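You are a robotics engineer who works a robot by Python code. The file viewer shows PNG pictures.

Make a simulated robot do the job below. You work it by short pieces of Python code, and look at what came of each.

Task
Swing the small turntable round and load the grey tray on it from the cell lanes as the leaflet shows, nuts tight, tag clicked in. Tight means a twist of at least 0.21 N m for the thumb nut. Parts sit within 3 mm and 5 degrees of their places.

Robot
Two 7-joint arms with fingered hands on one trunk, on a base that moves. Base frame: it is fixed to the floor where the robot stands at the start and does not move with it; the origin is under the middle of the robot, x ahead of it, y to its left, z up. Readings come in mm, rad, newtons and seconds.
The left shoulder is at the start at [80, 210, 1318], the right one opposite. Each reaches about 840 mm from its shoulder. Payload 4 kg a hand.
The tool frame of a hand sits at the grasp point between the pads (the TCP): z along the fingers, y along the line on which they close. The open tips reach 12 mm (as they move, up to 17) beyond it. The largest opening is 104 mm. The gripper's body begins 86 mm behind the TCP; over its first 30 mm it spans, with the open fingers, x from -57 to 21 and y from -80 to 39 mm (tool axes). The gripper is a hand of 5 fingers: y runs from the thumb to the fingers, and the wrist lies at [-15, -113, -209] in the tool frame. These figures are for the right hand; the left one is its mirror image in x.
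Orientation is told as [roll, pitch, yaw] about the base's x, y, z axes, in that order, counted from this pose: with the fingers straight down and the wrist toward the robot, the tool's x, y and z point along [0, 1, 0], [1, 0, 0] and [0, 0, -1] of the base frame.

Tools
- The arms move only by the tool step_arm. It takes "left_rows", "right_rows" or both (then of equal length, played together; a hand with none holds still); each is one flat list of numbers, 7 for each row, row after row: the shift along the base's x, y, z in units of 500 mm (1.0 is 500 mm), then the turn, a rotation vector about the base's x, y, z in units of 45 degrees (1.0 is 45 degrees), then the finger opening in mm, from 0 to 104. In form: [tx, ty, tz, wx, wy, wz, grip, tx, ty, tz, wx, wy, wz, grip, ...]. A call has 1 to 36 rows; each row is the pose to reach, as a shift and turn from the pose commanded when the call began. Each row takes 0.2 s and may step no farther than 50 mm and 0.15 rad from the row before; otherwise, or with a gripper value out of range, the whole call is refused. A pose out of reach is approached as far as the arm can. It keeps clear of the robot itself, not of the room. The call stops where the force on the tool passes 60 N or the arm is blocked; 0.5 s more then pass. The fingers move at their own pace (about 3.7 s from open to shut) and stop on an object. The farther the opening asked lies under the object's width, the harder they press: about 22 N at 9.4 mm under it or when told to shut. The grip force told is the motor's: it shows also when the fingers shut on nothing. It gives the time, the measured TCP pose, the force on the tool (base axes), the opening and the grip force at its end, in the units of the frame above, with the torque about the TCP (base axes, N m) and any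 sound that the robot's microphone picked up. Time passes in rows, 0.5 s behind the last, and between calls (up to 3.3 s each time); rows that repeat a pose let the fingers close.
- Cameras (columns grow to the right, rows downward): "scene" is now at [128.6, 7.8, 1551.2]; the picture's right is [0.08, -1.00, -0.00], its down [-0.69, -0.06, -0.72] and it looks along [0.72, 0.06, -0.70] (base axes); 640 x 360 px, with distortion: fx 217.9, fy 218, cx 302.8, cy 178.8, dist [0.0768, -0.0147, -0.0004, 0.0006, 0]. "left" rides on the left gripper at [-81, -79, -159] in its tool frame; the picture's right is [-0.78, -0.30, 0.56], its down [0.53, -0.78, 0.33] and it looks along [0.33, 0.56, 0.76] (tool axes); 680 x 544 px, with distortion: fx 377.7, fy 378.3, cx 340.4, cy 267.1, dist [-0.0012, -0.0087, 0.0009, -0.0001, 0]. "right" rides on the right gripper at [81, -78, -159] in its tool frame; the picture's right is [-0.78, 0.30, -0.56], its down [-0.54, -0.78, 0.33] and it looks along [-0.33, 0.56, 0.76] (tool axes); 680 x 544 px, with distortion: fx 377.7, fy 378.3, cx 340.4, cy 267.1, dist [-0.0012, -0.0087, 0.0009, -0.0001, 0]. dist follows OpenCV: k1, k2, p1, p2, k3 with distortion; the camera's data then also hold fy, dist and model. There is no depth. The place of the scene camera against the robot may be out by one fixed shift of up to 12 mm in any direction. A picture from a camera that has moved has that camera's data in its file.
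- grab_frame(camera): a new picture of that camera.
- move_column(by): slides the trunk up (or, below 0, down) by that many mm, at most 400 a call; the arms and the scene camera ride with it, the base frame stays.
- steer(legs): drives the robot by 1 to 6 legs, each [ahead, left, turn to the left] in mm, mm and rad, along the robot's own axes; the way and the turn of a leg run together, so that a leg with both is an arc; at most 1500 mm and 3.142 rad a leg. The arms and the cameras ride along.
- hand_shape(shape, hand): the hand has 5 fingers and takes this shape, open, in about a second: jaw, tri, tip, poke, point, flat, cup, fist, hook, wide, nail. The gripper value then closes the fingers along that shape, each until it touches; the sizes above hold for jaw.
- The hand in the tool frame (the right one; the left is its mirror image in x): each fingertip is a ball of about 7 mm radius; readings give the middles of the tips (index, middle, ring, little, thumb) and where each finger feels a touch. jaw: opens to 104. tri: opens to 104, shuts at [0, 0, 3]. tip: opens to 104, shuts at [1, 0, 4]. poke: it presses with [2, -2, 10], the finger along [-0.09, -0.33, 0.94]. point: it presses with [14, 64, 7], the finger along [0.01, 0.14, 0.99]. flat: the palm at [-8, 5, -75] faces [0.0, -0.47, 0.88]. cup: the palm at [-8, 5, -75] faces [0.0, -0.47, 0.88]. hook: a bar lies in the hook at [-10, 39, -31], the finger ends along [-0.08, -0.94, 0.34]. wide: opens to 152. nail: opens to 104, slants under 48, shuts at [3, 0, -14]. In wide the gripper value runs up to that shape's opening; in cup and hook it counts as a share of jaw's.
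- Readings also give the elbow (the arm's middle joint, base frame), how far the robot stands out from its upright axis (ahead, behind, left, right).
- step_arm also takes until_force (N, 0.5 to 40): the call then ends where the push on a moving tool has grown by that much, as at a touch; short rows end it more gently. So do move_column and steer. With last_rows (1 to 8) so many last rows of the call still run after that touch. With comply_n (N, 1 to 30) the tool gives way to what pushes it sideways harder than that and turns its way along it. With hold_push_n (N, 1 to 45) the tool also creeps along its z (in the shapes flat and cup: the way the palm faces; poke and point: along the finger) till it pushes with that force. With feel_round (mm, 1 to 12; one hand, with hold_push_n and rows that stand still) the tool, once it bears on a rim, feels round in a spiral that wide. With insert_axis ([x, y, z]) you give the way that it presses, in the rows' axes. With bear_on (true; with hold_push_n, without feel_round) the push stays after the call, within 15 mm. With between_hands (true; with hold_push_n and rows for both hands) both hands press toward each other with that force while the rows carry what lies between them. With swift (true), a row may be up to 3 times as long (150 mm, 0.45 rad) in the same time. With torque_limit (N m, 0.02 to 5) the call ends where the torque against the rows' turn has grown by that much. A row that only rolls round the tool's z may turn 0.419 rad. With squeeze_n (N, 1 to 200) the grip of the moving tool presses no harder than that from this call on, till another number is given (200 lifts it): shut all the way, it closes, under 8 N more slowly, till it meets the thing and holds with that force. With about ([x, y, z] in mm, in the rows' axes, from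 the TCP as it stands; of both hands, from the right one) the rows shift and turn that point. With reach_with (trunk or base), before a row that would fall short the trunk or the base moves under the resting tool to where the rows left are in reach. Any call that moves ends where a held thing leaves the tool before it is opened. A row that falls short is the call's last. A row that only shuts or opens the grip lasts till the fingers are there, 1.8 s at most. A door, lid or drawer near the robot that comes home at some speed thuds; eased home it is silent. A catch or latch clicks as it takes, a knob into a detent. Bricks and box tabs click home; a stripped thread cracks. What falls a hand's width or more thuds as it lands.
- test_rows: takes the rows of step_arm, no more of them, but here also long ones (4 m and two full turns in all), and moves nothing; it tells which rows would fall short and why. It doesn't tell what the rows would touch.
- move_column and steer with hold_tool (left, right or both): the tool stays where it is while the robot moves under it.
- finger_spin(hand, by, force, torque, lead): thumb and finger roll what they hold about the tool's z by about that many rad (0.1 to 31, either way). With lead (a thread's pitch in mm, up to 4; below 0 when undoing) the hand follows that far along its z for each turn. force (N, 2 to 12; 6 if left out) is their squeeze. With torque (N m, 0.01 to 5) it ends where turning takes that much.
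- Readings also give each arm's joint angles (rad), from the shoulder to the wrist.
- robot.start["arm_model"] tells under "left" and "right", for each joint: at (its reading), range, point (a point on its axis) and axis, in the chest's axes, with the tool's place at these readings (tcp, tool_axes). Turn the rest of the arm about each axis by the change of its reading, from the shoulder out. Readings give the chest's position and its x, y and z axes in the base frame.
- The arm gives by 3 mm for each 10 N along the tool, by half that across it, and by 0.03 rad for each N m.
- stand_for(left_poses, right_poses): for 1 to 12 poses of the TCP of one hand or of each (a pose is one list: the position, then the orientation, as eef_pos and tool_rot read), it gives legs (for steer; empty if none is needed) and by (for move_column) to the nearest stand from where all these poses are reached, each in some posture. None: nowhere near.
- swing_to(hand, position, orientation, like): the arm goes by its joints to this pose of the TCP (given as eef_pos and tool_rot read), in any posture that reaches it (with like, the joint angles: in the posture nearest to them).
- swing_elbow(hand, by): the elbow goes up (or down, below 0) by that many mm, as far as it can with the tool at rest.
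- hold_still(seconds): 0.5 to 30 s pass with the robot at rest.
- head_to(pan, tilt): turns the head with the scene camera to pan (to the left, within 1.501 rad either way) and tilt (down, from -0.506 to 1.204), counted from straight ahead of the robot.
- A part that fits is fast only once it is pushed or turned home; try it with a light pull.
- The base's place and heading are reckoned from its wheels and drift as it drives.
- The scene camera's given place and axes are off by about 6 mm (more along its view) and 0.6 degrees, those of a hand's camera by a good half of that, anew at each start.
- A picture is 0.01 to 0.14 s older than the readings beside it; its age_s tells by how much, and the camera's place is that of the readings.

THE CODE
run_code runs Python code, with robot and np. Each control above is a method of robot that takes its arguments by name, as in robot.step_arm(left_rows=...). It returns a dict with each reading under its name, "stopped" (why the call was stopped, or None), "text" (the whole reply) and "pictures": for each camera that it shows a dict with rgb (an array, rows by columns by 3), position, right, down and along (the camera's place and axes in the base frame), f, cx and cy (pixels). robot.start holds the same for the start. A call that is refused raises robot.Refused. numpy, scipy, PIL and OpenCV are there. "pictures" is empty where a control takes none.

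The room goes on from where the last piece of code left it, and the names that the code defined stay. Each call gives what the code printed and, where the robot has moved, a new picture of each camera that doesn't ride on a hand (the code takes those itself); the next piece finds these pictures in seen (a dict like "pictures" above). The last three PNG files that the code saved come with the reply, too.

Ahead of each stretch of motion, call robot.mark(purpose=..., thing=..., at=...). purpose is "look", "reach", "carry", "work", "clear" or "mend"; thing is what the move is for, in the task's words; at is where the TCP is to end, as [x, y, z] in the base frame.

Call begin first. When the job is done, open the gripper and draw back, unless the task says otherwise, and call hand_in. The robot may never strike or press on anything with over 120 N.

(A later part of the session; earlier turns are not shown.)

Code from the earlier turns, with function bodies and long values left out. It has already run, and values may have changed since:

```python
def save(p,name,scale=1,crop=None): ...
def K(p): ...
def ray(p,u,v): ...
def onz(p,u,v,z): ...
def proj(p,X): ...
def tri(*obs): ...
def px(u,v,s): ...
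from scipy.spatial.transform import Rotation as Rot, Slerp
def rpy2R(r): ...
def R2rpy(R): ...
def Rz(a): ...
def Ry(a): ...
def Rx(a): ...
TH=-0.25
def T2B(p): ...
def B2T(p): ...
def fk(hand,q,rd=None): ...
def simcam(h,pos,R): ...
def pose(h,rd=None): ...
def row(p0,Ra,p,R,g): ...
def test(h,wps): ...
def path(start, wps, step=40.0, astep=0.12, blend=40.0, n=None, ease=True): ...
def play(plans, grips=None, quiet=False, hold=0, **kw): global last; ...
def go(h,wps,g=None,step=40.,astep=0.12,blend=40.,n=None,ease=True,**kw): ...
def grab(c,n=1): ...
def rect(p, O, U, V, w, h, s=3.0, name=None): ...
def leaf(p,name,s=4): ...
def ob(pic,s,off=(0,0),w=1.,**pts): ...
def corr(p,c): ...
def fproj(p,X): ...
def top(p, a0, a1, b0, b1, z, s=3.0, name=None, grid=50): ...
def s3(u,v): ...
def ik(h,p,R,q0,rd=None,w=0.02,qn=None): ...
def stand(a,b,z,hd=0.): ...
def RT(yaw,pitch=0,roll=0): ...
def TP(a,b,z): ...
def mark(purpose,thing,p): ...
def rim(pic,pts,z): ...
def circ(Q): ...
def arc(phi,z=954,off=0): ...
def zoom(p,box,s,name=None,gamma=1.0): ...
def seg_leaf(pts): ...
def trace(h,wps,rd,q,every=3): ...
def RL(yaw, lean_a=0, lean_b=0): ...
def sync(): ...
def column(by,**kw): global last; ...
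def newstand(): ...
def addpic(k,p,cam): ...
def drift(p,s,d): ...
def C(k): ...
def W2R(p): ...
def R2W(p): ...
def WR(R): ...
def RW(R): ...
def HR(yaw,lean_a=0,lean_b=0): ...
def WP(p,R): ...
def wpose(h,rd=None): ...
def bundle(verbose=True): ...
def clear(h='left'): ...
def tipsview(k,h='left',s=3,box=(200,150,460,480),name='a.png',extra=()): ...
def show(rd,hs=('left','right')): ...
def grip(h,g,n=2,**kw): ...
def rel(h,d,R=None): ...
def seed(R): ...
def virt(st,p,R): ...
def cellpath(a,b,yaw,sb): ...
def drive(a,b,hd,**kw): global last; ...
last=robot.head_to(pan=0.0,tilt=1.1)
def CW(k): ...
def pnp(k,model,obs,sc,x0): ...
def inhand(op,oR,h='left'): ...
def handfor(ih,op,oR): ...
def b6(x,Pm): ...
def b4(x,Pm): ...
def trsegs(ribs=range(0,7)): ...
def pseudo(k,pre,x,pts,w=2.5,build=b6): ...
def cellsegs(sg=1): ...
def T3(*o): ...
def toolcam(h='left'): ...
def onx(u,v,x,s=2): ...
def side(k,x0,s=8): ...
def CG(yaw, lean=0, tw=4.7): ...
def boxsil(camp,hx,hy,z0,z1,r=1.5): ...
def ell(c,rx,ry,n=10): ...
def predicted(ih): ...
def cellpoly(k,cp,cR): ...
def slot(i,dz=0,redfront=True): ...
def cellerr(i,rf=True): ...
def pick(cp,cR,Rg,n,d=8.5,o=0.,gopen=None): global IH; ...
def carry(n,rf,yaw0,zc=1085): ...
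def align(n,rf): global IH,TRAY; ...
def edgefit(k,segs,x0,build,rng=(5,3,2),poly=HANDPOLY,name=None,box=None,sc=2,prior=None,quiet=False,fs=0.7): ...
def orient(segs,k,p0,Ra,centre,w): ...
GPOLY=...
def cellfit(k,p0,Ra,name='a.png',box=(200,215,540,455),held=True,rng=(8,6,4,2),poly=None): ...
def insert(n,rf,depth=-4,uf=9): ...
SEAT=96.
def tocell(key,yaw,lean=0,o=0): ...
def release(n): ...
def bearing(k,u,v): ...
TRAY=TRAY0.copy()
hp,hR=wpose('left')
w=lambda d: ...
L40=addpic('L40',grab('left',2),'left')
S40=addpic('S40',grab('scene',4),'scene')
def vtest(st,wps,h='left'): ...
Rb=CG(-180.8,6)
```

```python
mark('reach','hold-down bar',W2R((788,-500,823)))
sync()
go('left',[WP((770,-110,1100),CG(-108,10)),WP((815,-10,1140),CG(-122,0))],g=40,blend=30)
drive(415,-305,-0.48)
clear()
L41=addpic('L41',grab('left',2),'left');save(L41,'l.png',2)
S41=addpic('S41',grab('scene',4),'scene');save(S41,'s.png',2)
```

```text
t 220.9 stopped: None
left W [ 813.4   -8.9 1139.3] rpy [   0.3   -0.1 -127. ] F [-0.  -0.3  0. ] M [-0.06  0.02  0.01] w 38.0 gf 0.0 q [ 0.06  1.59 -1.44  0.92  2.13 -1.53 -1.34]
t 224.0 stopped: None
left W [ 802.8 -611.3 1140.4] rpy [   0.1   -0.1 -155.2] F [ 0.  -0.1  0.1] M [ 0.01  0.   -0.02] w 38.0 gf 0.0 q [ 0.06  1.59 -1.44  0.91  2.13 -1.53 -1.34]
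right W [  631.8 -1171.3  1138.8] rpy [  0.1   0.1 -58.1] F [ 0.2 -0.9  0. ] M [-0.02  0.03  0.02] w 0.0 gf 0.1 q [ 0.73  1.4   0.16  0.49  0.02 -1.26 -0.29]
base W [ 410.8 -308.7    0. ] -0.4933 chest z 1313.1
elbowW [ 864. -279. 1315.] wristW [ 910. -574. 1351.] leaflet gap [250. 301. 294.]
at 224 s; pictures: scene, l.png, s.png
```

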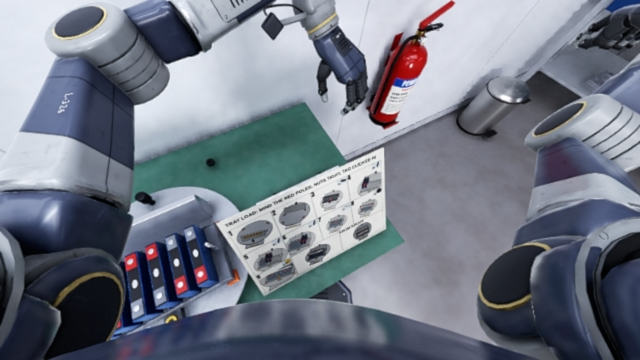

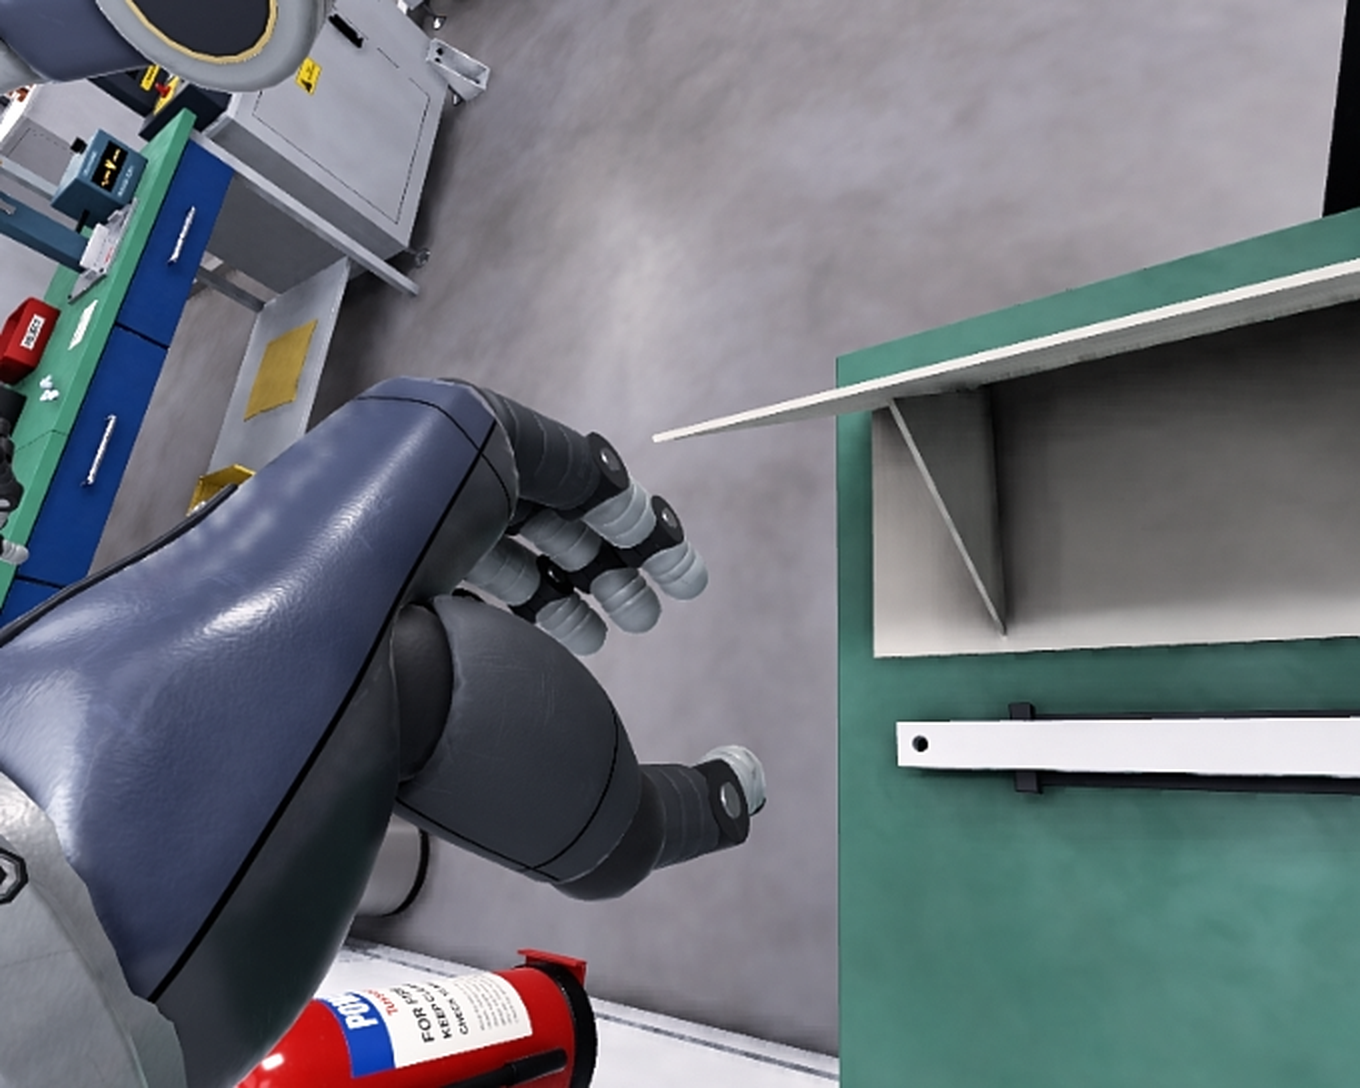

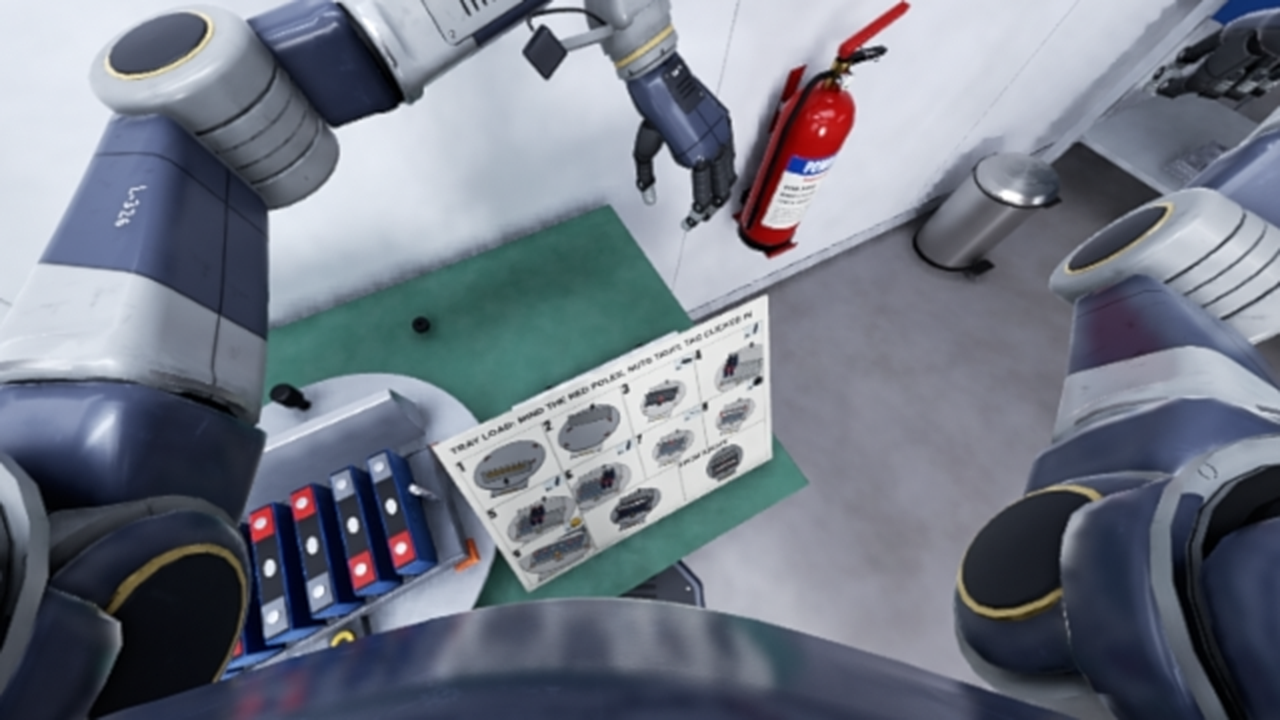

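```python
ob('L41',2,barHR=(920,743.5),leafTR=(652,438),tabFR=(837,358),propBR=(874,657))
ob('L40',2,tabFR=(679,163),propBR=(467,312));ob('R8',2,propBR=(638,858));ob('L27',1.5,tabFR=(474,20),propBR=(294,69));ob('S9',2.5,tabFR=(1038,786))
ob('S41',2,tabBR=(610,204),tabFR=(809,483),leafTR=(768,295),leafTL=(433,447),leafBL=(528,591),leafBR=(773,457))
X=bundle(('barH','leaf','prop'))
sync();Rb=CG(-180.6,6)
wps=[WP((815,-520,1030),CG(-175,5)),WP((792,-500,930),Rb),WP((788,-500,862),Rb)]
t=test('left',wps+[WP((788,-500,820),Rb)]).split('\n')[0];print(t);assert t.startswith('every')
go('left',wps,step=30,blend=30);clear()
L42=addpic('L42',grab('left',2),'left');save(L42,'l.png',2)
```

```text
scene [2.3 5.6 2.9] [-3.4 -2.6  1.8]
left [-0.6  0.3  5.3] [-4.5  2.7  1.8]
right [ 1.2 -3.3  6.7] [-4.9  3.7  8.6]
drift [(array([1.4, 0.7]), np.float64(20.4)), (array([-7.1, -0.5]), np.float64(18.7)), (array([0.3, 2.6]), np.float64(29.7))]
rms 0.35 worst [('L10', 'trayBL', 1.5), ('L15', 'tabBR', 1.7)]
barHL [ 789.4 -354.5  824.2]
barHR [ 786.4 -645.4  825. ]
leafBL [ 544.6 -258.5  804.9]
leafBR [ 535.8 -677.5  806.6]
leafTL [ 695.4 -260.7 1064.7]
leafTR [ 686.6 -678.7 1066.1]
propBR [ 727.5 -679.6  805.4]
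every row is in reach
t 227.7 stopped: None
left W [ 788.4 -500.9  861.2] rpy [ -5.8  -0.3 174.9] F [-0.8  0.4 -0.2] M [-0.01 -0.01  0.01] w 38.0 gf 0.1 q [-0.02  1.12 -1.67  0.68  1.9  -1.55 -2.07]
elbowW [ 828. -278. 1182.] wristW [ 896. -548. 1068.] leaflet gap [164. 177. 179.]
at 228 s; pictures: scene, l.png
```

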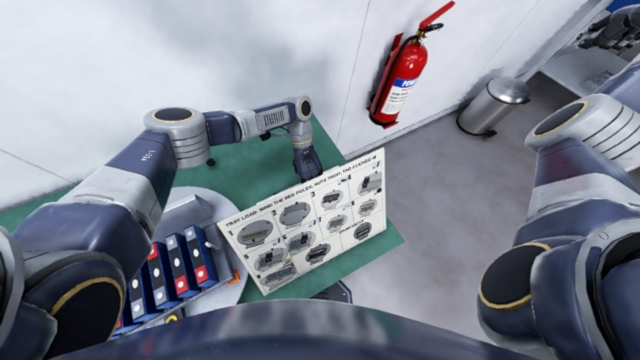

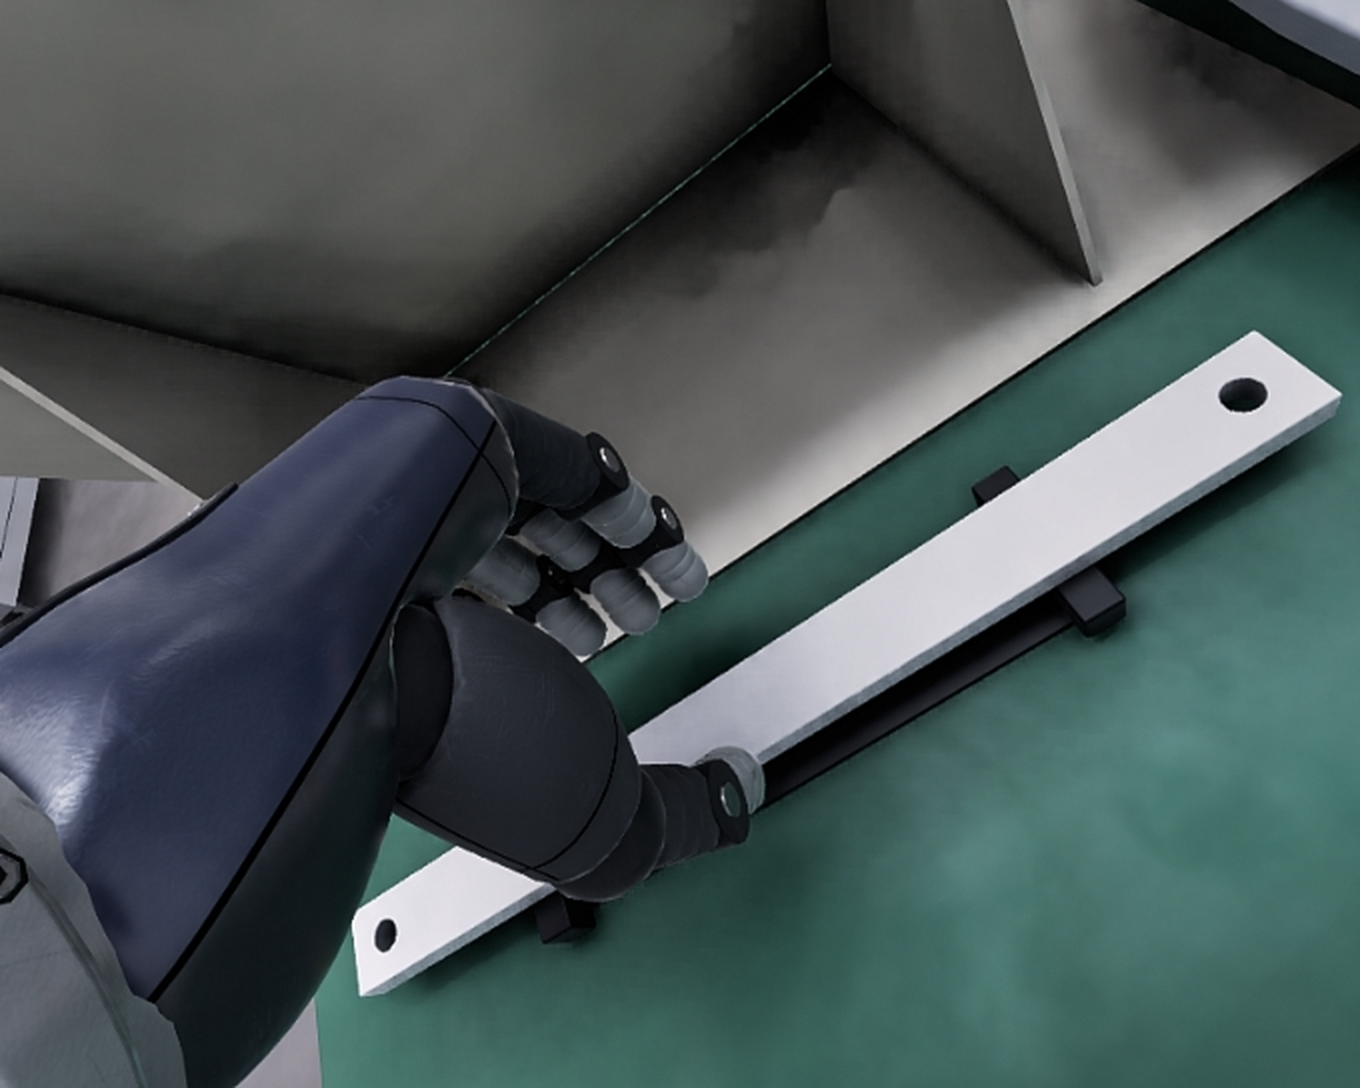

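```python
ob('L42',2,barHL=(1243,395),barHR=(385,936),barBL=(1342,394),barFL=(1255,330))
X=bundle(('bar',))
# bar frame: origin top middle, y along the bar
BL_,BW,BT,HS,HRAD=159.5,13.2,6.,145.5,4.5
def barsegs(k,p0,Ra,holes=(1,-1)):
    camp=Ra.T@(CW(k)['position']-p0);sx=np.sign(camp[0])
    sg=[((-sx*BW,-BL_+1,0),(-sx*BW,BL_-1,0),0),((sx*BW,-BL_+1,-BT),(sx*BW,BL_-1,-BT),0),((-BW+1,BL_,0),(BW-1,BL_,0),0),((-BW+1,-BL_,0),(BW-1,-BL_,0),0),((sx*BW,-BL_+1,0),(sx*BW,BL_-1,0),0)]
    sg=orient([(np.array(a,float),np.array(b,float),s) for a,b,s in sg],k,p0,Ra,(0,0,0),(.33,.33,.33))
    for s_ in holes: sg+=orient(ell((0,s_*HS,0),HRAD,HRAD,10),k,p0,Ra,(0,s_*HS,0),(-.33,-.33,-.33))
    return sg
def bbar(x,Pm):
    Pm=Pm.copy();hole=(abs(abs(Pm[:,1])-HS)<6)&(abs(Pm[:,0])<6);c=np.c_[np.zeros(len(Pm)),np.sign(Pm[:,1])*HS,np.zeros(len(Pm))]
    Q=Pm*[x[4]/BW,x[5]/BL_,x[6]/BT];Q[hole]=(c+(Pm-c)*x[7]/HRAD)[hole];return b4(x,Q)
p0=np.array([788,-500,824.5])
x=edgefit('L42',barsegs('L42',p0,np.eye(3)),np.r_[p0,-.01,BW,BL_,BT,HRAD],bbar,rng=(5,3,2,1.5),name='a.png');print(x,np.degrees(x[3]))
```

```text
scene [2.3 5.7 2.9] [-3.4 -2.8  1.6]
left [-0.7  0.   5.3] [-5.4  2.7  2.3]
right [ 1.1 -3.2  6.8] [-4.5  3.5  8.4]
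drift [(array([1.6, 0.6]), np.float64(20.6)), (array([-7.1, -0.4]), np.float64(19.0)), (array([0.4, 2.8]), np.float64(28.6))]
rms 0.35 worst [('L10', 'trayBL', 1.6), ('L15', 'tabBR', 1.8)]
barBL [ 802.5 -341.   824.1]
barFL [ 776.9 -340.7  824. ]
barHL [ 789.6 -354.6  823.8]
barHR [ 787.  -646.1  823.8]
edgefit L42 n 332 med res 0.1
[ 788.144 -500.145  823.874   -0.008   12.917  159.405    9.976    4.708] -0.48357123565333654
at 228 s; pictures: a.png
```

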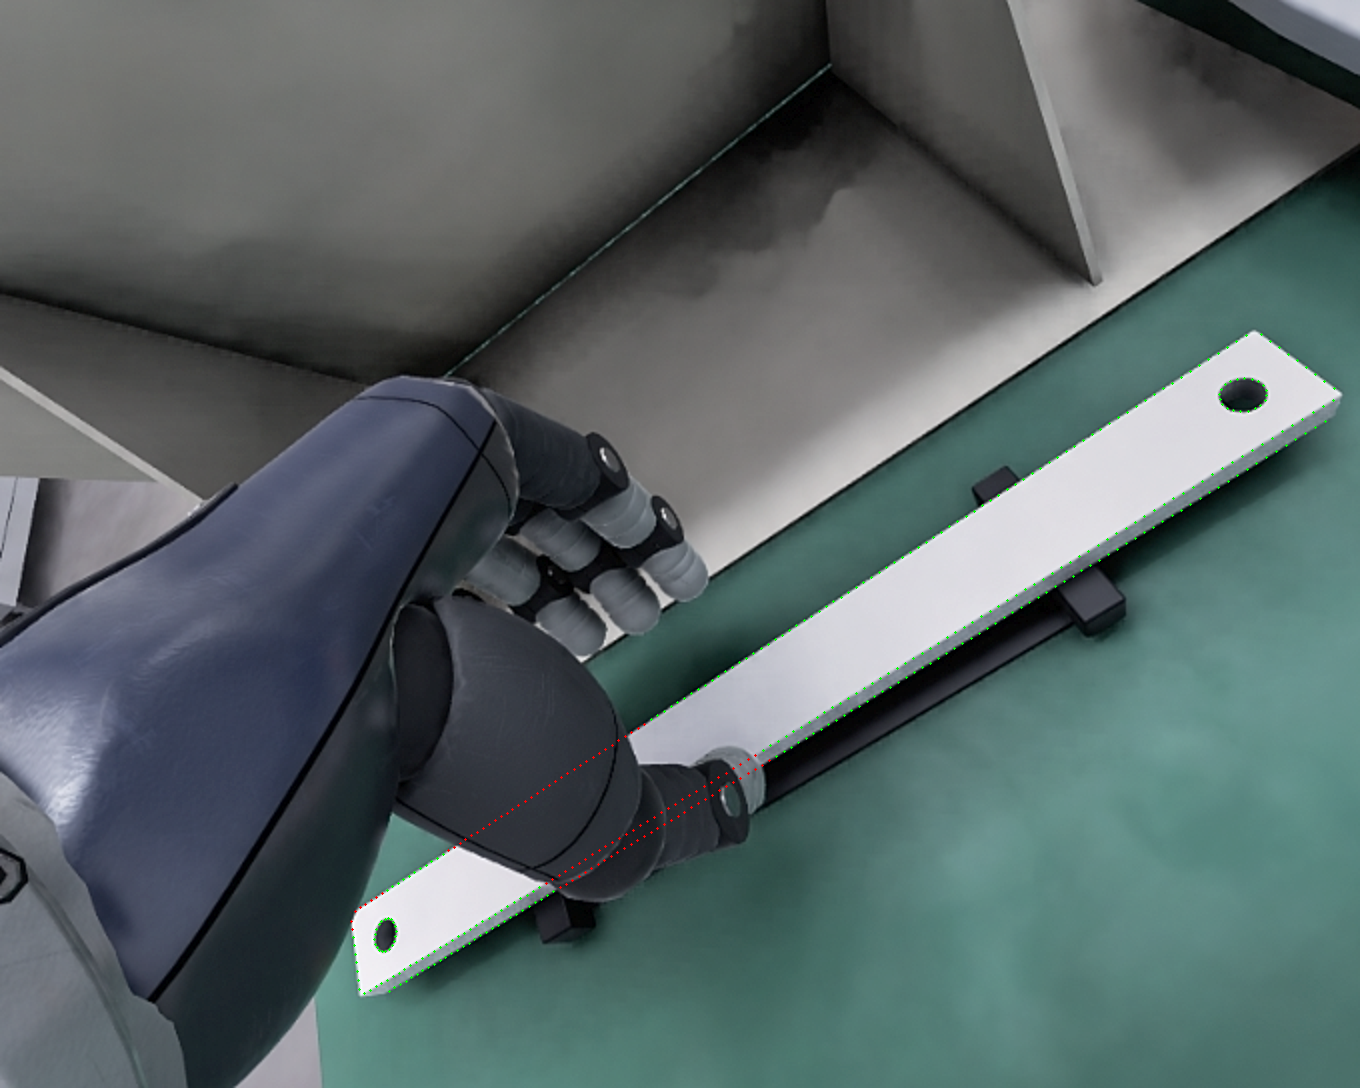

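```python
BW,BL_,BT,HRAD=13.0,159.4,10.,4.7
bp=x[:3].copy();bR=Rz(x[3]);Rb=CG(-180+np.degrees(x[3]),6)
t=bp+[0,0,-0.7]
print(fproj(toolcam(),[Rb.T@(bp+bR@[0,s*HS,0]-t) for s in (1,-1)]))
sync();go('left',[WP(t+[0,0,12],Rb),WP(t,Rb)],step=8,blend=5)
print(wpose('left')[0]-t)
L43=addpic('L43',grab('left',2),'left')
x=edgefit('L43',barsegs('L43',bp,bR),np.r_[bp,-.008],b4,rng=(5,3,2,1.5),name='a.png');print(x,np.degrees(x[3]))
```

```text
[[625.443 151.534]
 [139.635 467.735]]
t 229.4 stopped: None
left W [ 788.1 -500.6  822.6] rpy [ -5.9  -0.6 174.8] F [-0.2  0.4 -0.7] M [ 0.    0.   -0.04] w 38.0 gf 0.2 q [-0.1   1.06 -1.68  0.51  1.92 -1.52 -2.17]
[-0.067 -0.495 -0.574]
edgefit L43 n 259 med res 0.1
[ 786.319 -498.248  823.372   -0.009] -0.5145798845427323
at 229 s; pictures: scene, a.png
```

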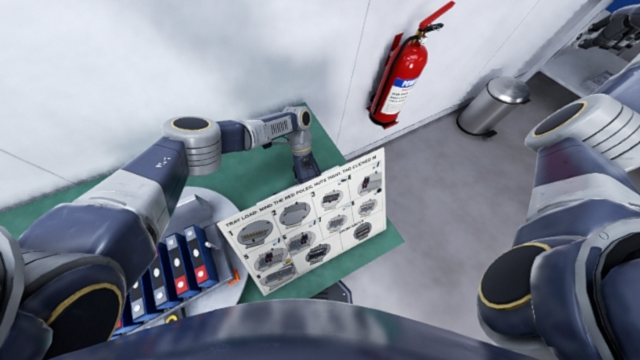

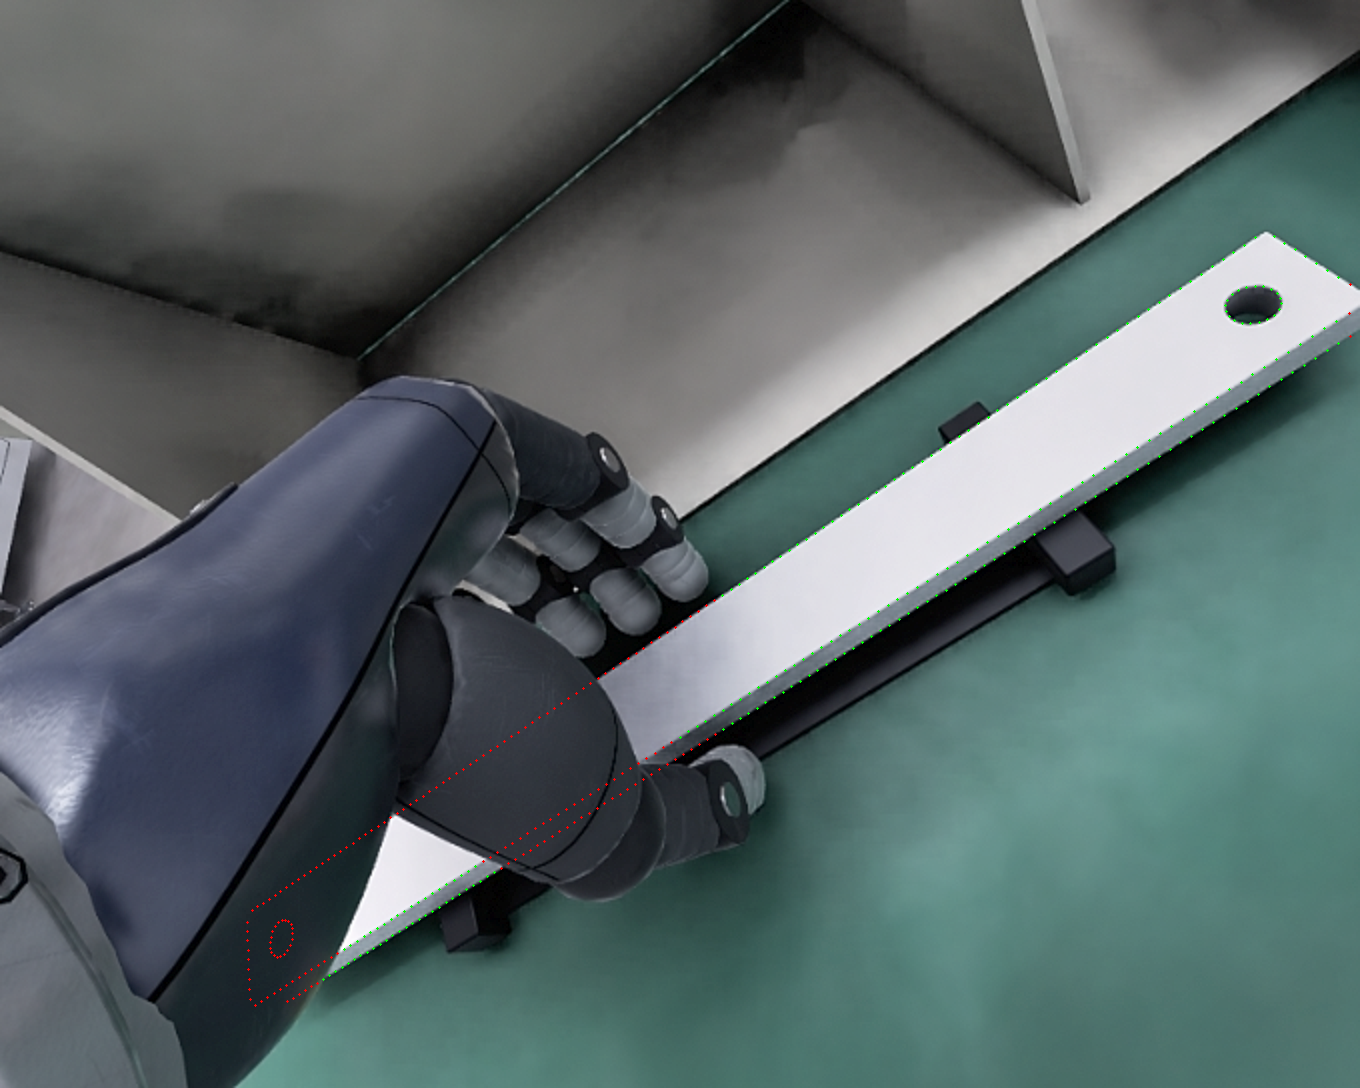

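```python
bp=x[:3].copy();IH=inhand(bp+[1.5,0,0],bR)
grip('left',8,3)
mark('carry','hold-down bar',W2R((697,-61,964)))
go('left',[rel('left',(3,0,35))],step=10,hold=2)
def barfit(k,p0,Ra,name='a.png',rng=(10,7,4,2,1.5),polys=()):
    hp,hR=wpose('left');ft=np.array(last['left_fingertips']);mid=hp+hR@((ft[4]+ft[0]*.65+ft[1]*.35)/2)
    def bld(x,Pm): return Rot.from_rotvec(x[3:6]).apply(Pm@Ra.T)+x[:3]
    def pr(x): return np.array([(Rot.from_rotvec(x[3:6]).apply(Ra[:,0])@(mid-x[:3]))/5])
    x=edgefit(k,barsegs(k,p0,Ra),np.r_[p0,0,0,0],bld,rng=rng,poly=[GPOLY]+list(polys),name=name,prior=pr)
    R=Rot.from_rotvec(x[3:6]).as_matrix()@Ra
    print('bar',x[:3].round(1),'d pos',(x[:3]-p0).round(1),'d rot',np.degrees(x[3:6]).round(2))
    return x[:3],R
L44=addpic('L44',grab('left',2),'left')
bp,bR=barfit('L44',*predicted(IH));IH=inhand(bp,bR);print(IH[0])
```

```text
t 230.8 stopped: None
left W [ 788.  -500.6  822.8] rpy [ -5.9  -0.6 174.8] F [0.2 0.6 0.1] M [0.05 0.   0.04] w 16.9 gf 20.9 q [-0.1   1.06 -1.68  0.52  1.92 -1.52 -2.17]
  > left_mean force: [0.18, -0.1, 0.4]
  > left_touch: [[-7.0, 13.9, 5.4], [10.2, 11.0, 4.0], [26.4, 8.8, -0.4], -, [-0.9, -15.0, 3.3]]
  > right_mean force: [0.05, -0.1, 0.01]
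t 232.5 stopped: None
left W [ 790.1 -498.5  857.9] rpy [ -5.9  -0.6 174.8] F [-0.4  0.2 -1.7] M [ 0.01 -0.01  0.  ] w 16.2 gf 20.1 q [-0.02  1.12 -1.67  0.67  1.9  -1.55 -2.08]
  > left_mean force: [-0.11, 0.27, -0.83]
  > left_touch: [[-5.9, 12.8, 4.3], [9.8, 10.9, 3.7], [26.9, 9.2, -0.3], -, [-0.1, -13.5, 3.3]]
  > right_mean force: [0.27, 0.18, -0.1]
edgefit L44 n 249 med res 0.09
bar [ 794.2 -500.   862.5] d pos [ 4.4 -3.9  3.8] d rot [ 0.03 22.67  2.23]
[ 0.659 -4.168 -4.744]
at 233 s; pictures: scene, a.png
```

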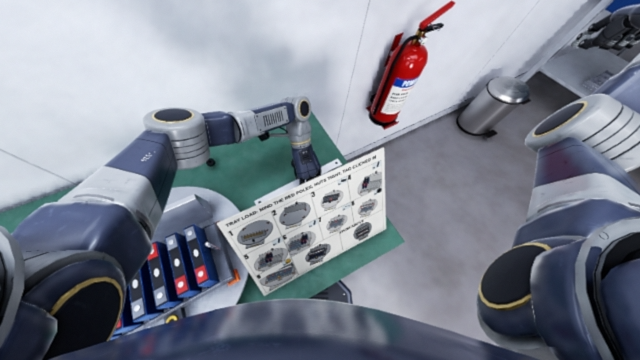

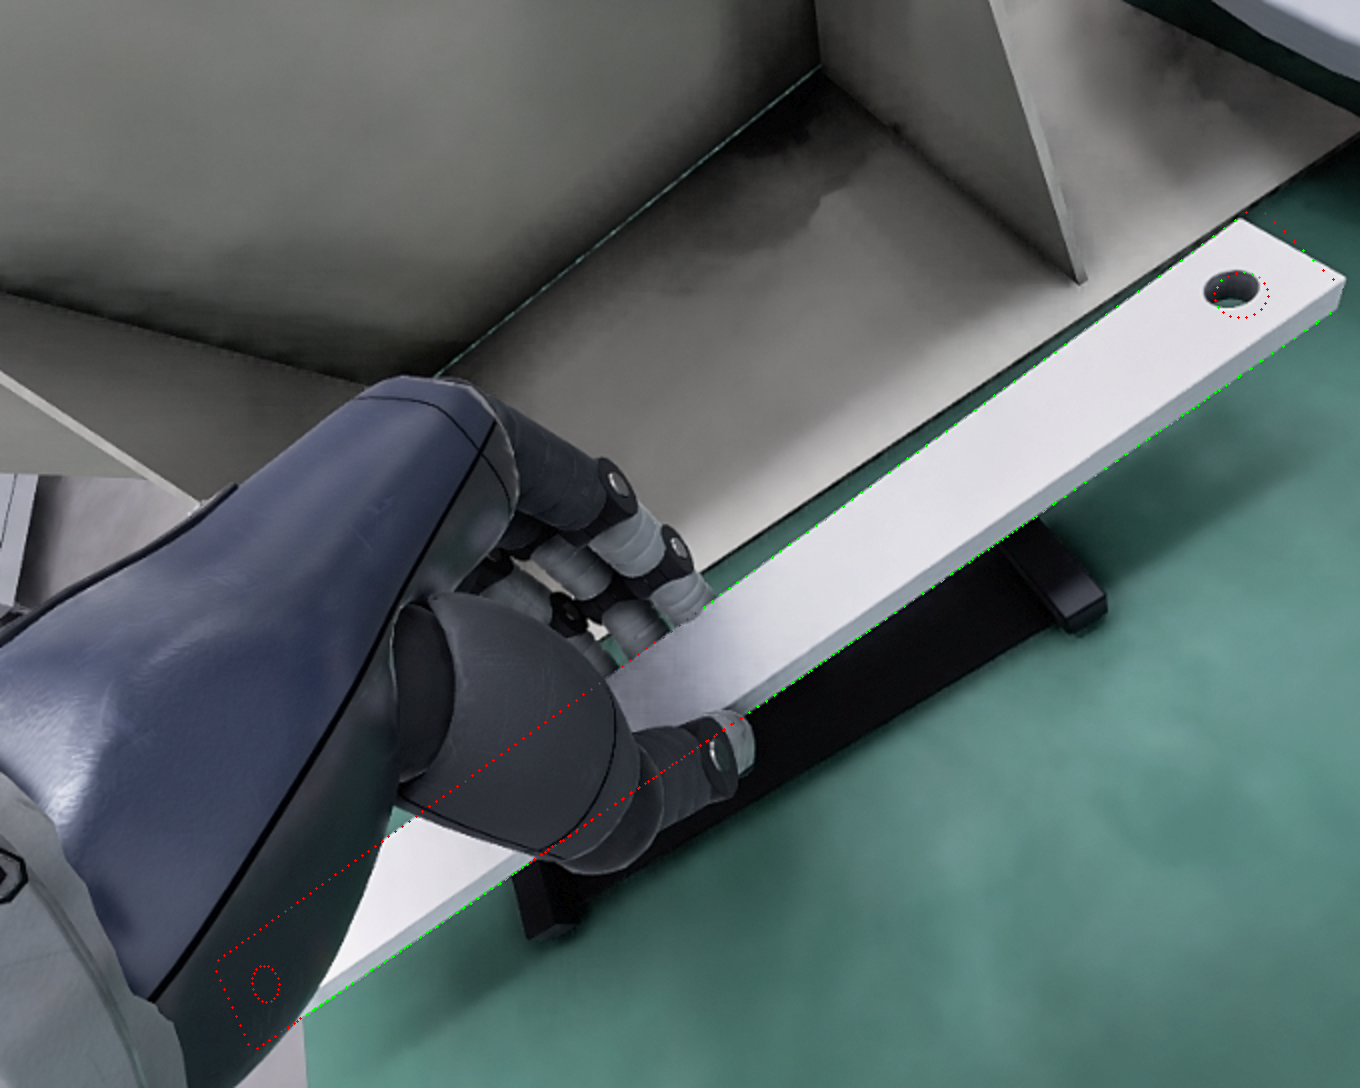

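```python
def barfit(k,p0,Ra,name='a.png',polys=(),coarse=True):
    hp,hR=wpose('left');ft=np.array(last['left_fingertips']);mid=hp+hR@((ft[4]+ft[0]*.65+ft[1]*.35)/2)
    def bld(x,Pm): return Rot.from_rotvec(x[3:6]).apply(Pm@Ra.T)+x[:3]
    def pr(x): return np.array([(Rot.from_rotvec(x[3:6]).apply(Ra[:,0])@(mid-x[:3]))/5])
    sg=barsegs(k,p0,Ra);x=np.r_[p0,0,0,0]
    if coarse: x=edgefit(k,sg[:4]+sg[5:]*2+sg[2:4]*2,x,bld,rng=(14,10,7,4),poly=[GPOLY]+list(polys),prior=lambda x:np.r_[pr(x),(x[3:6]@Ra[:,1])*100,(x[2]-p0[2])/3],quiet=True)
    x=edgefit(k,sg+sg[5:],x,bld,rng=(3,2,1.5),poly=[GPOLY]+list(polys),name=name,prior=pr)
    R=Rot.from_rotvec(x[3:6]).as_matrix()@Ra
    print('bar',x[:3].round(1),'d pos',(x[:3]-p0).round(1),'d rot',np.degrees(x[3:6]).round(2))
    return x[:3],R
hp,hR=wpose('left')
bp,bR=barfit('L44',hp+[0,2.3,.8],Rz(np.radians(1.2)));IH=inhand(bp,bR);print(IH[0])
TRAY=np.array([697.3,-61.2,858,np.radians(-.55)])
def barat(dz): return b4(TRAY,np.array([[0,0,SEAT+10+dz]]))[0],Rz(TRAY[3])
for st in [(390,-130,1313,-.17),(380,-60,1313,-.25),(370,-40,1313,-.35),(340,0,1313,-.3),(330,0,1380,0),(400,-20,1313,-.35)]:
    print(st,vtest(st,[((830,-100,1060),hR),handfor(IH,*barat(70)),handfor(IH,*barat(30)),handfor(IH,*barat(-3))]))
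    q=np.array([.6,1.3,-1.8,1.3,1.7,-1.7,-1.9]);out=[]
    for nm,(p,R) in dict(barup=handfor(IH,*barat(70)),bar=handfor(IH,*barat(0)),nut2=((1038,-254,812),HR(-40)),nut1=((903,318,812),HR(-30)),tag=((939,448,812),HR(0)),sL=((698,84,985),HR(-60)),sR=((696,-207,985),HR(-70)),seat=((596,-60,900),HR(-90))).items():
        q,e=ik('left',T2B(p),Rz(TH)@R,q,stand(*st),w=.005);print('   ',nm,q.round(2),round(e,3))
```

```text
edgefit L44 n 291 med res 0.1
bar [ 789.1 -497.2  857.9] d pos [-1.  -1.  -0.8] d rot [ 0.08 -0.52  0.59]
[-1.172  1.128  0.109]
(390, -130, 1313, -0.17) every row is in reach
    barup [ 0.53  1.35 -1.66  1.72  1.95 -1.8  -1.8 ] 0.0
    bar [ 0.52  1.23 -1.8   1.63  1.81 -1.7  -1.9 ] 0.0
    nut2 [-0.16  1.07 -1.79  0.26  1.76 -0.4  -0.17] 0.0
    nut1 [ 1.48  0.99 -1.71  0.83  1.9  -0.79 -1.31] 0.0
    tag [ 1.22  1.04 -1.53  0.27  2.07 -0.69 -1.2 ] 0.0
    sL [ 1.85  1.64 -2.24  2.23  1.74 -0.47 -0.83] 0.0
    sR [ 0.68  0.91 -1.8   2.12  0.62 -1.15  0.45] 0.0
    seat [ 1.62  1.02 -2.55  2.21  0.89 -0.76 -0.58] 0.046
(380, -60, 1313, -0.25) every row is in reach
    barup [ 0.4   1.34 -1.62  1.6   1.98 -1.76 -1.73] 0.0
    bar [ 0.39  1.23 -1.74  1.51  1.85 -1.67 -1.83] 0.0
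    nut2 [-0.3   1.05 -1.75  0.05  1.83 -0.34 -0.16] 0.085
    nut1 [ 1.6   1.05 -1.95  1.07  1.91 -0.58 -1.09] 0.0
    tag [ 1.48  1.08 -1.88  0.72  1.98 -0.46 -0.81] 0.0
    sL [ 1.85  1.43 -2.22  2.34  1.17 -0.6  -0.27] 0.0
    sR [ 0.43  1.03 -1.73  1.97  0.63 -1.12  0.67] 0.0
    seat [ 0.97  1.15 -2.54  2.19  0.24 -0.59  0.57] 0.0
(370, -40, 1313, -0.35) every row is in reach
    barup [ 0.47  1.34 -1.62  1.6   1.98 -1.75 -1.7 ] 0.0
    bar [ 0.47  1.22 -1.74  1.52  1.85 -1.65 -1.81] 0.0
    nut2 [-0.22  1.06 -1.76  0.05  1.82 -0.35 -0.13] 0.069
    nut1 [ 1.72  1.06 -1.99  1.12  1.9  -0.55 -1.07] 0.0
    tag [ 1.62  1.1  -1.93  0.79  1.97 -0.43 -0.77] 0.0
    sL [ 1.85  1.54 -2.3   2.36  1.03 -0.47 -0.06] 0.0
    sR [ 0.47  1.13 -1.79  1.97  0.63 -1.07  0.81] 0.0
    seat [ 1.04  1.13 -2.55  2.2   0.19 -0.63  0.62] 0.0
(340, 0, 1313, -0.3) every row is in reach
    barup [ 0.25  1.36 -1.58  1.33  1.99 -1.8  -1.8 ] 0.0
    bar [ 0.23  1.25 -1.67  1.24  1.89 -1.7  -1.91] 0.0
    nut2 [-0.31  1.04 -1.85  0.05  1.58 -0.14  0.22] 0.443
    nut1 [ 1.51  1.06 -1.98  1.1   1.8  -0.48 -0.86] 0.0
    tag [ 1.44  1.11 -1.97  0.81  1.82 -0.36 -0.49] 0.0
    sL [ 1.67  1.18 -2.07  2.29  0.96 -0.84 -0.01] 0.0
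    sR [ 0.29  1.1  -1.64  1.75  0.73 -1.05  0.64] 0.0
    seat [ 0.79  1.12 -2.32  2.07  0.45 -0.64  0.53] 0.0
(330, 0, 1380, 0) left hand would fall short: row 1, 2 (row 1: joint 4 at its end (1 is at the shoulder); short by 80.0 mm and 0.209 rad; another posture of the arm reaches the last pose; with reach_with the robot looks for a place from which the rows are in reach)
    barup [-0.25  1.29 -1.61  0.83  1.89 -1.81 -2.13] 0.0
    bar [-0.33  1.18 -1.65  0.65  1.85 -1.72 -2.26] 0.0
    nut2 [-0.61  0.95 -0.59  0.05  1.89  0.05 -1.36] 1.347
    nut1 [ 0.7   0.7  -0.96  0.54  1.31 -0.7  -1.17] 0.0
    tag [ 0.57  0.91 -0.78  0.05  1.47 -0.44 -1.1 ] 0.034
    sL [ 1.25  0.77 -1.93  1.94  0.87 -0.97 -0.27] 0.0
    sR [-0.1   0.94 -1.49  1.35  0.76 -0.88  0.3 ] 0.0
    seat [ 0.41  0.99 -2.2   1.68  0.79 -0.48  0.1 ] 0.0
(400, -20, 1313, -0.35) every row is in reach
    barup [ 0.4   1.32 -1.62  1.64  1.98 -1.69 -1.61] 0.0
    bar [ 0.4   1.21 -1.74  1.55  1.85 -1.6  -1.71] 0.0
    nut2 [-0.28  1.06 -1.8   0.05  1.79 -0.41 -0.02] 0.001
    nut1 [ 1.85  0.41 -1.12  1.27  0.95 -1.14 -1.14] 0.0
    tag [ 1.69  0.6  -0.95  0.99  0.92 -0.87 -0.77] 0.0
    sL [ 1.85  1.5  -2.41  2.45  0.68 -0.51  0.21] 0.0
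    sR [ 0.33  1.15 -1.8   1.96  0.59 -1.12  0.95] 0.0
    seat [ 0.92  1.02 -2.55  2.2   0.09 -0.78  0.74] 0.008
at 233 s; pictures: scene, a.png
```

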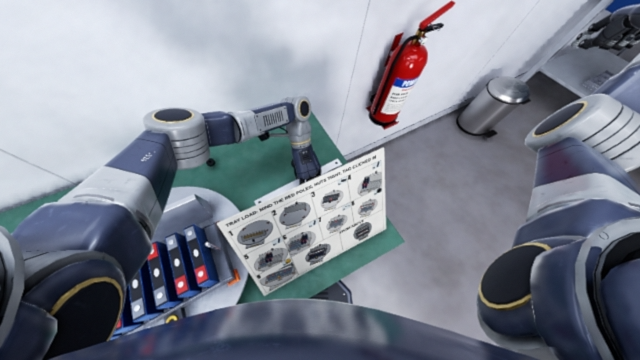

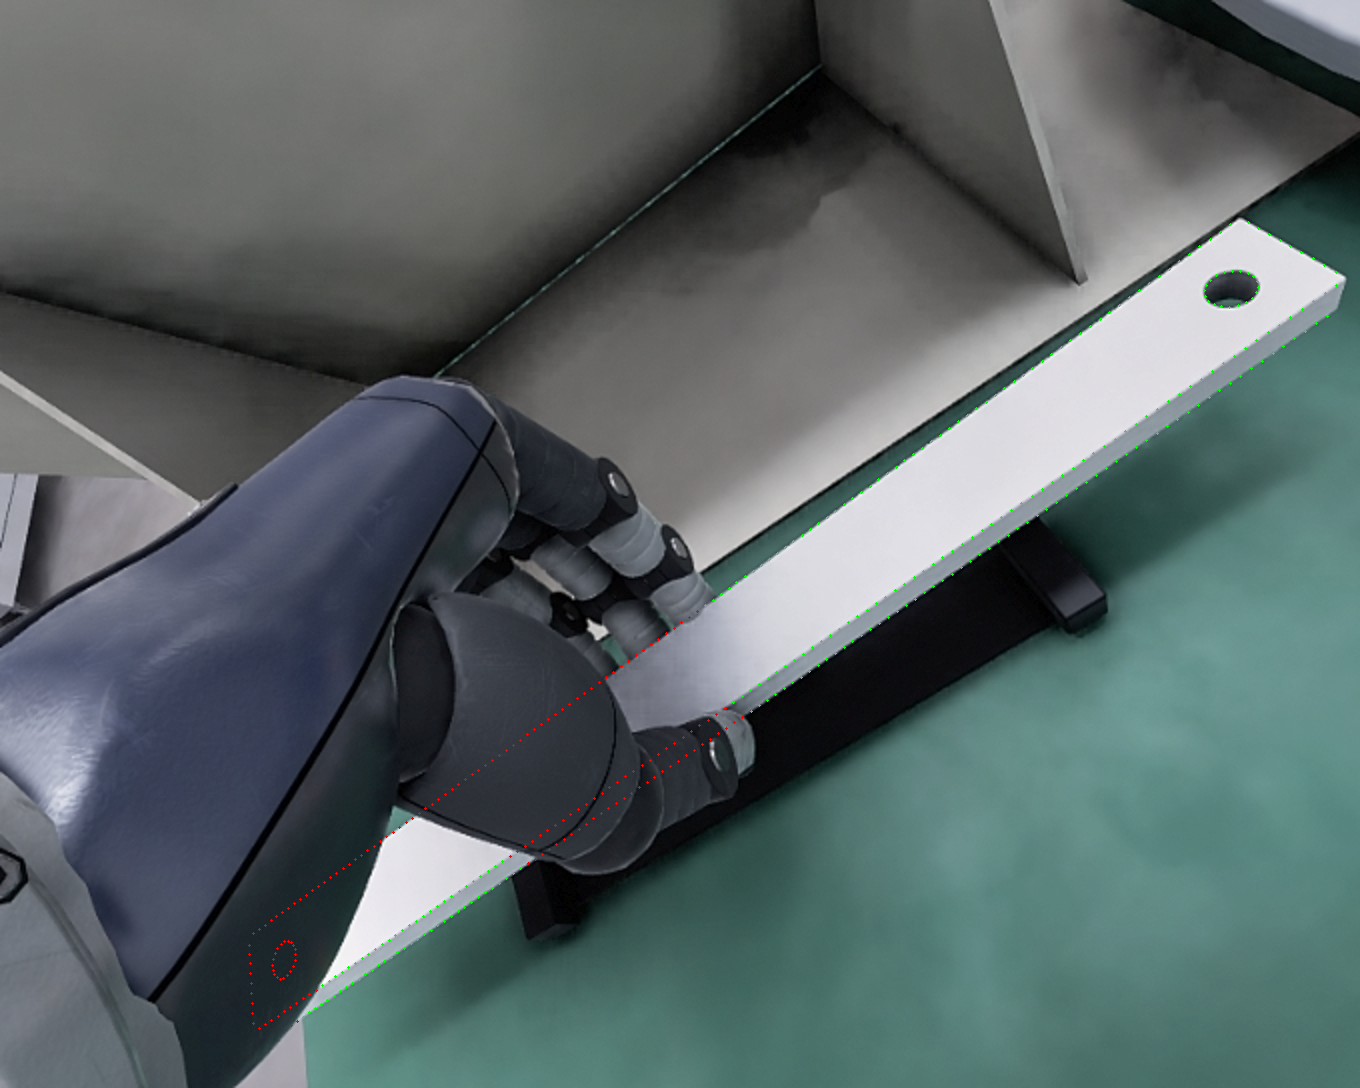

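```python
sync();hp,hR=wpose('left')
wps=[WP((810,-490,950),hR),WP((840,-420,1050),Rz(np.radians(-3))@hR)]
t=test('left',wps).split('\n')[0];print(t);assert t.startswith('every')
go('left',wps,step=28,blend=30);clear()
drive(390,-130,-0.17)
last=robot.head_to(pan=0.35,tilt=1.05);sync()
L45=addpic('L45',grab('left',2),'left');save(L45,'l.png',2)
S45=addpic('S45',grab('scene',4),'scene');save(S45,'s.png',2.5)
```

```text
every row is in reach
t 235.7 stopped: None
left W [ 839.6 -419.7 1049.4] rpy [ -6.   -0.5 171.9] F [ 1.   0.1 -1.3] M [ 0.03  0.01 -0.01] w 15.8 gf 19.1 q [ 0.37  1.44 -1.59  1.16  2.03 -1.85 -1.91]
  > left_touch: [[-8.1, 11.5, 4.2], [11.1, 11.0, 4.0], [27.7, 9.5, 1.6], -, [1.0, -14.8, 3.4]]
elbowW [ 880. -179. 1274.] wristW [ 947. -472. 1255.] leaflet gap [244. 286. 255.]
t 237.8 stopped: None
left W [ 833.2 -114.1 1048.5] rpy [  -5.8   -0.5 -170.5] F [ 0.4  0.8 -1.3] M [-0.02  0.01  0.03] w 16.2 gf 19.4 q [ 0.37  1.44 -1.59  1.16  2.03 -1.85 -1.91]
right W [ 868.6 -884.4 1140.1] rpy [  0.1   0.2 -40. ] F [1.1 0.3 0.6] M [-0.01 -0.   -0.04] w 0.0 gf 0.1 q [ 0.73  1.4   0.16  0.48  0.02 -1.26 -0.29]
  > left_touch: [[-6.9, 11.9, 4.2], [11.3, 10.9, 3.4], [26.9, 9.2, -0.5], -, [1.8, -14.9, 2.7]]
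base W [ 391.2 -138.1    0. ] -0.1834 chest z 1311.5
at 239 s; pictures: scene, l.png, s.png
```

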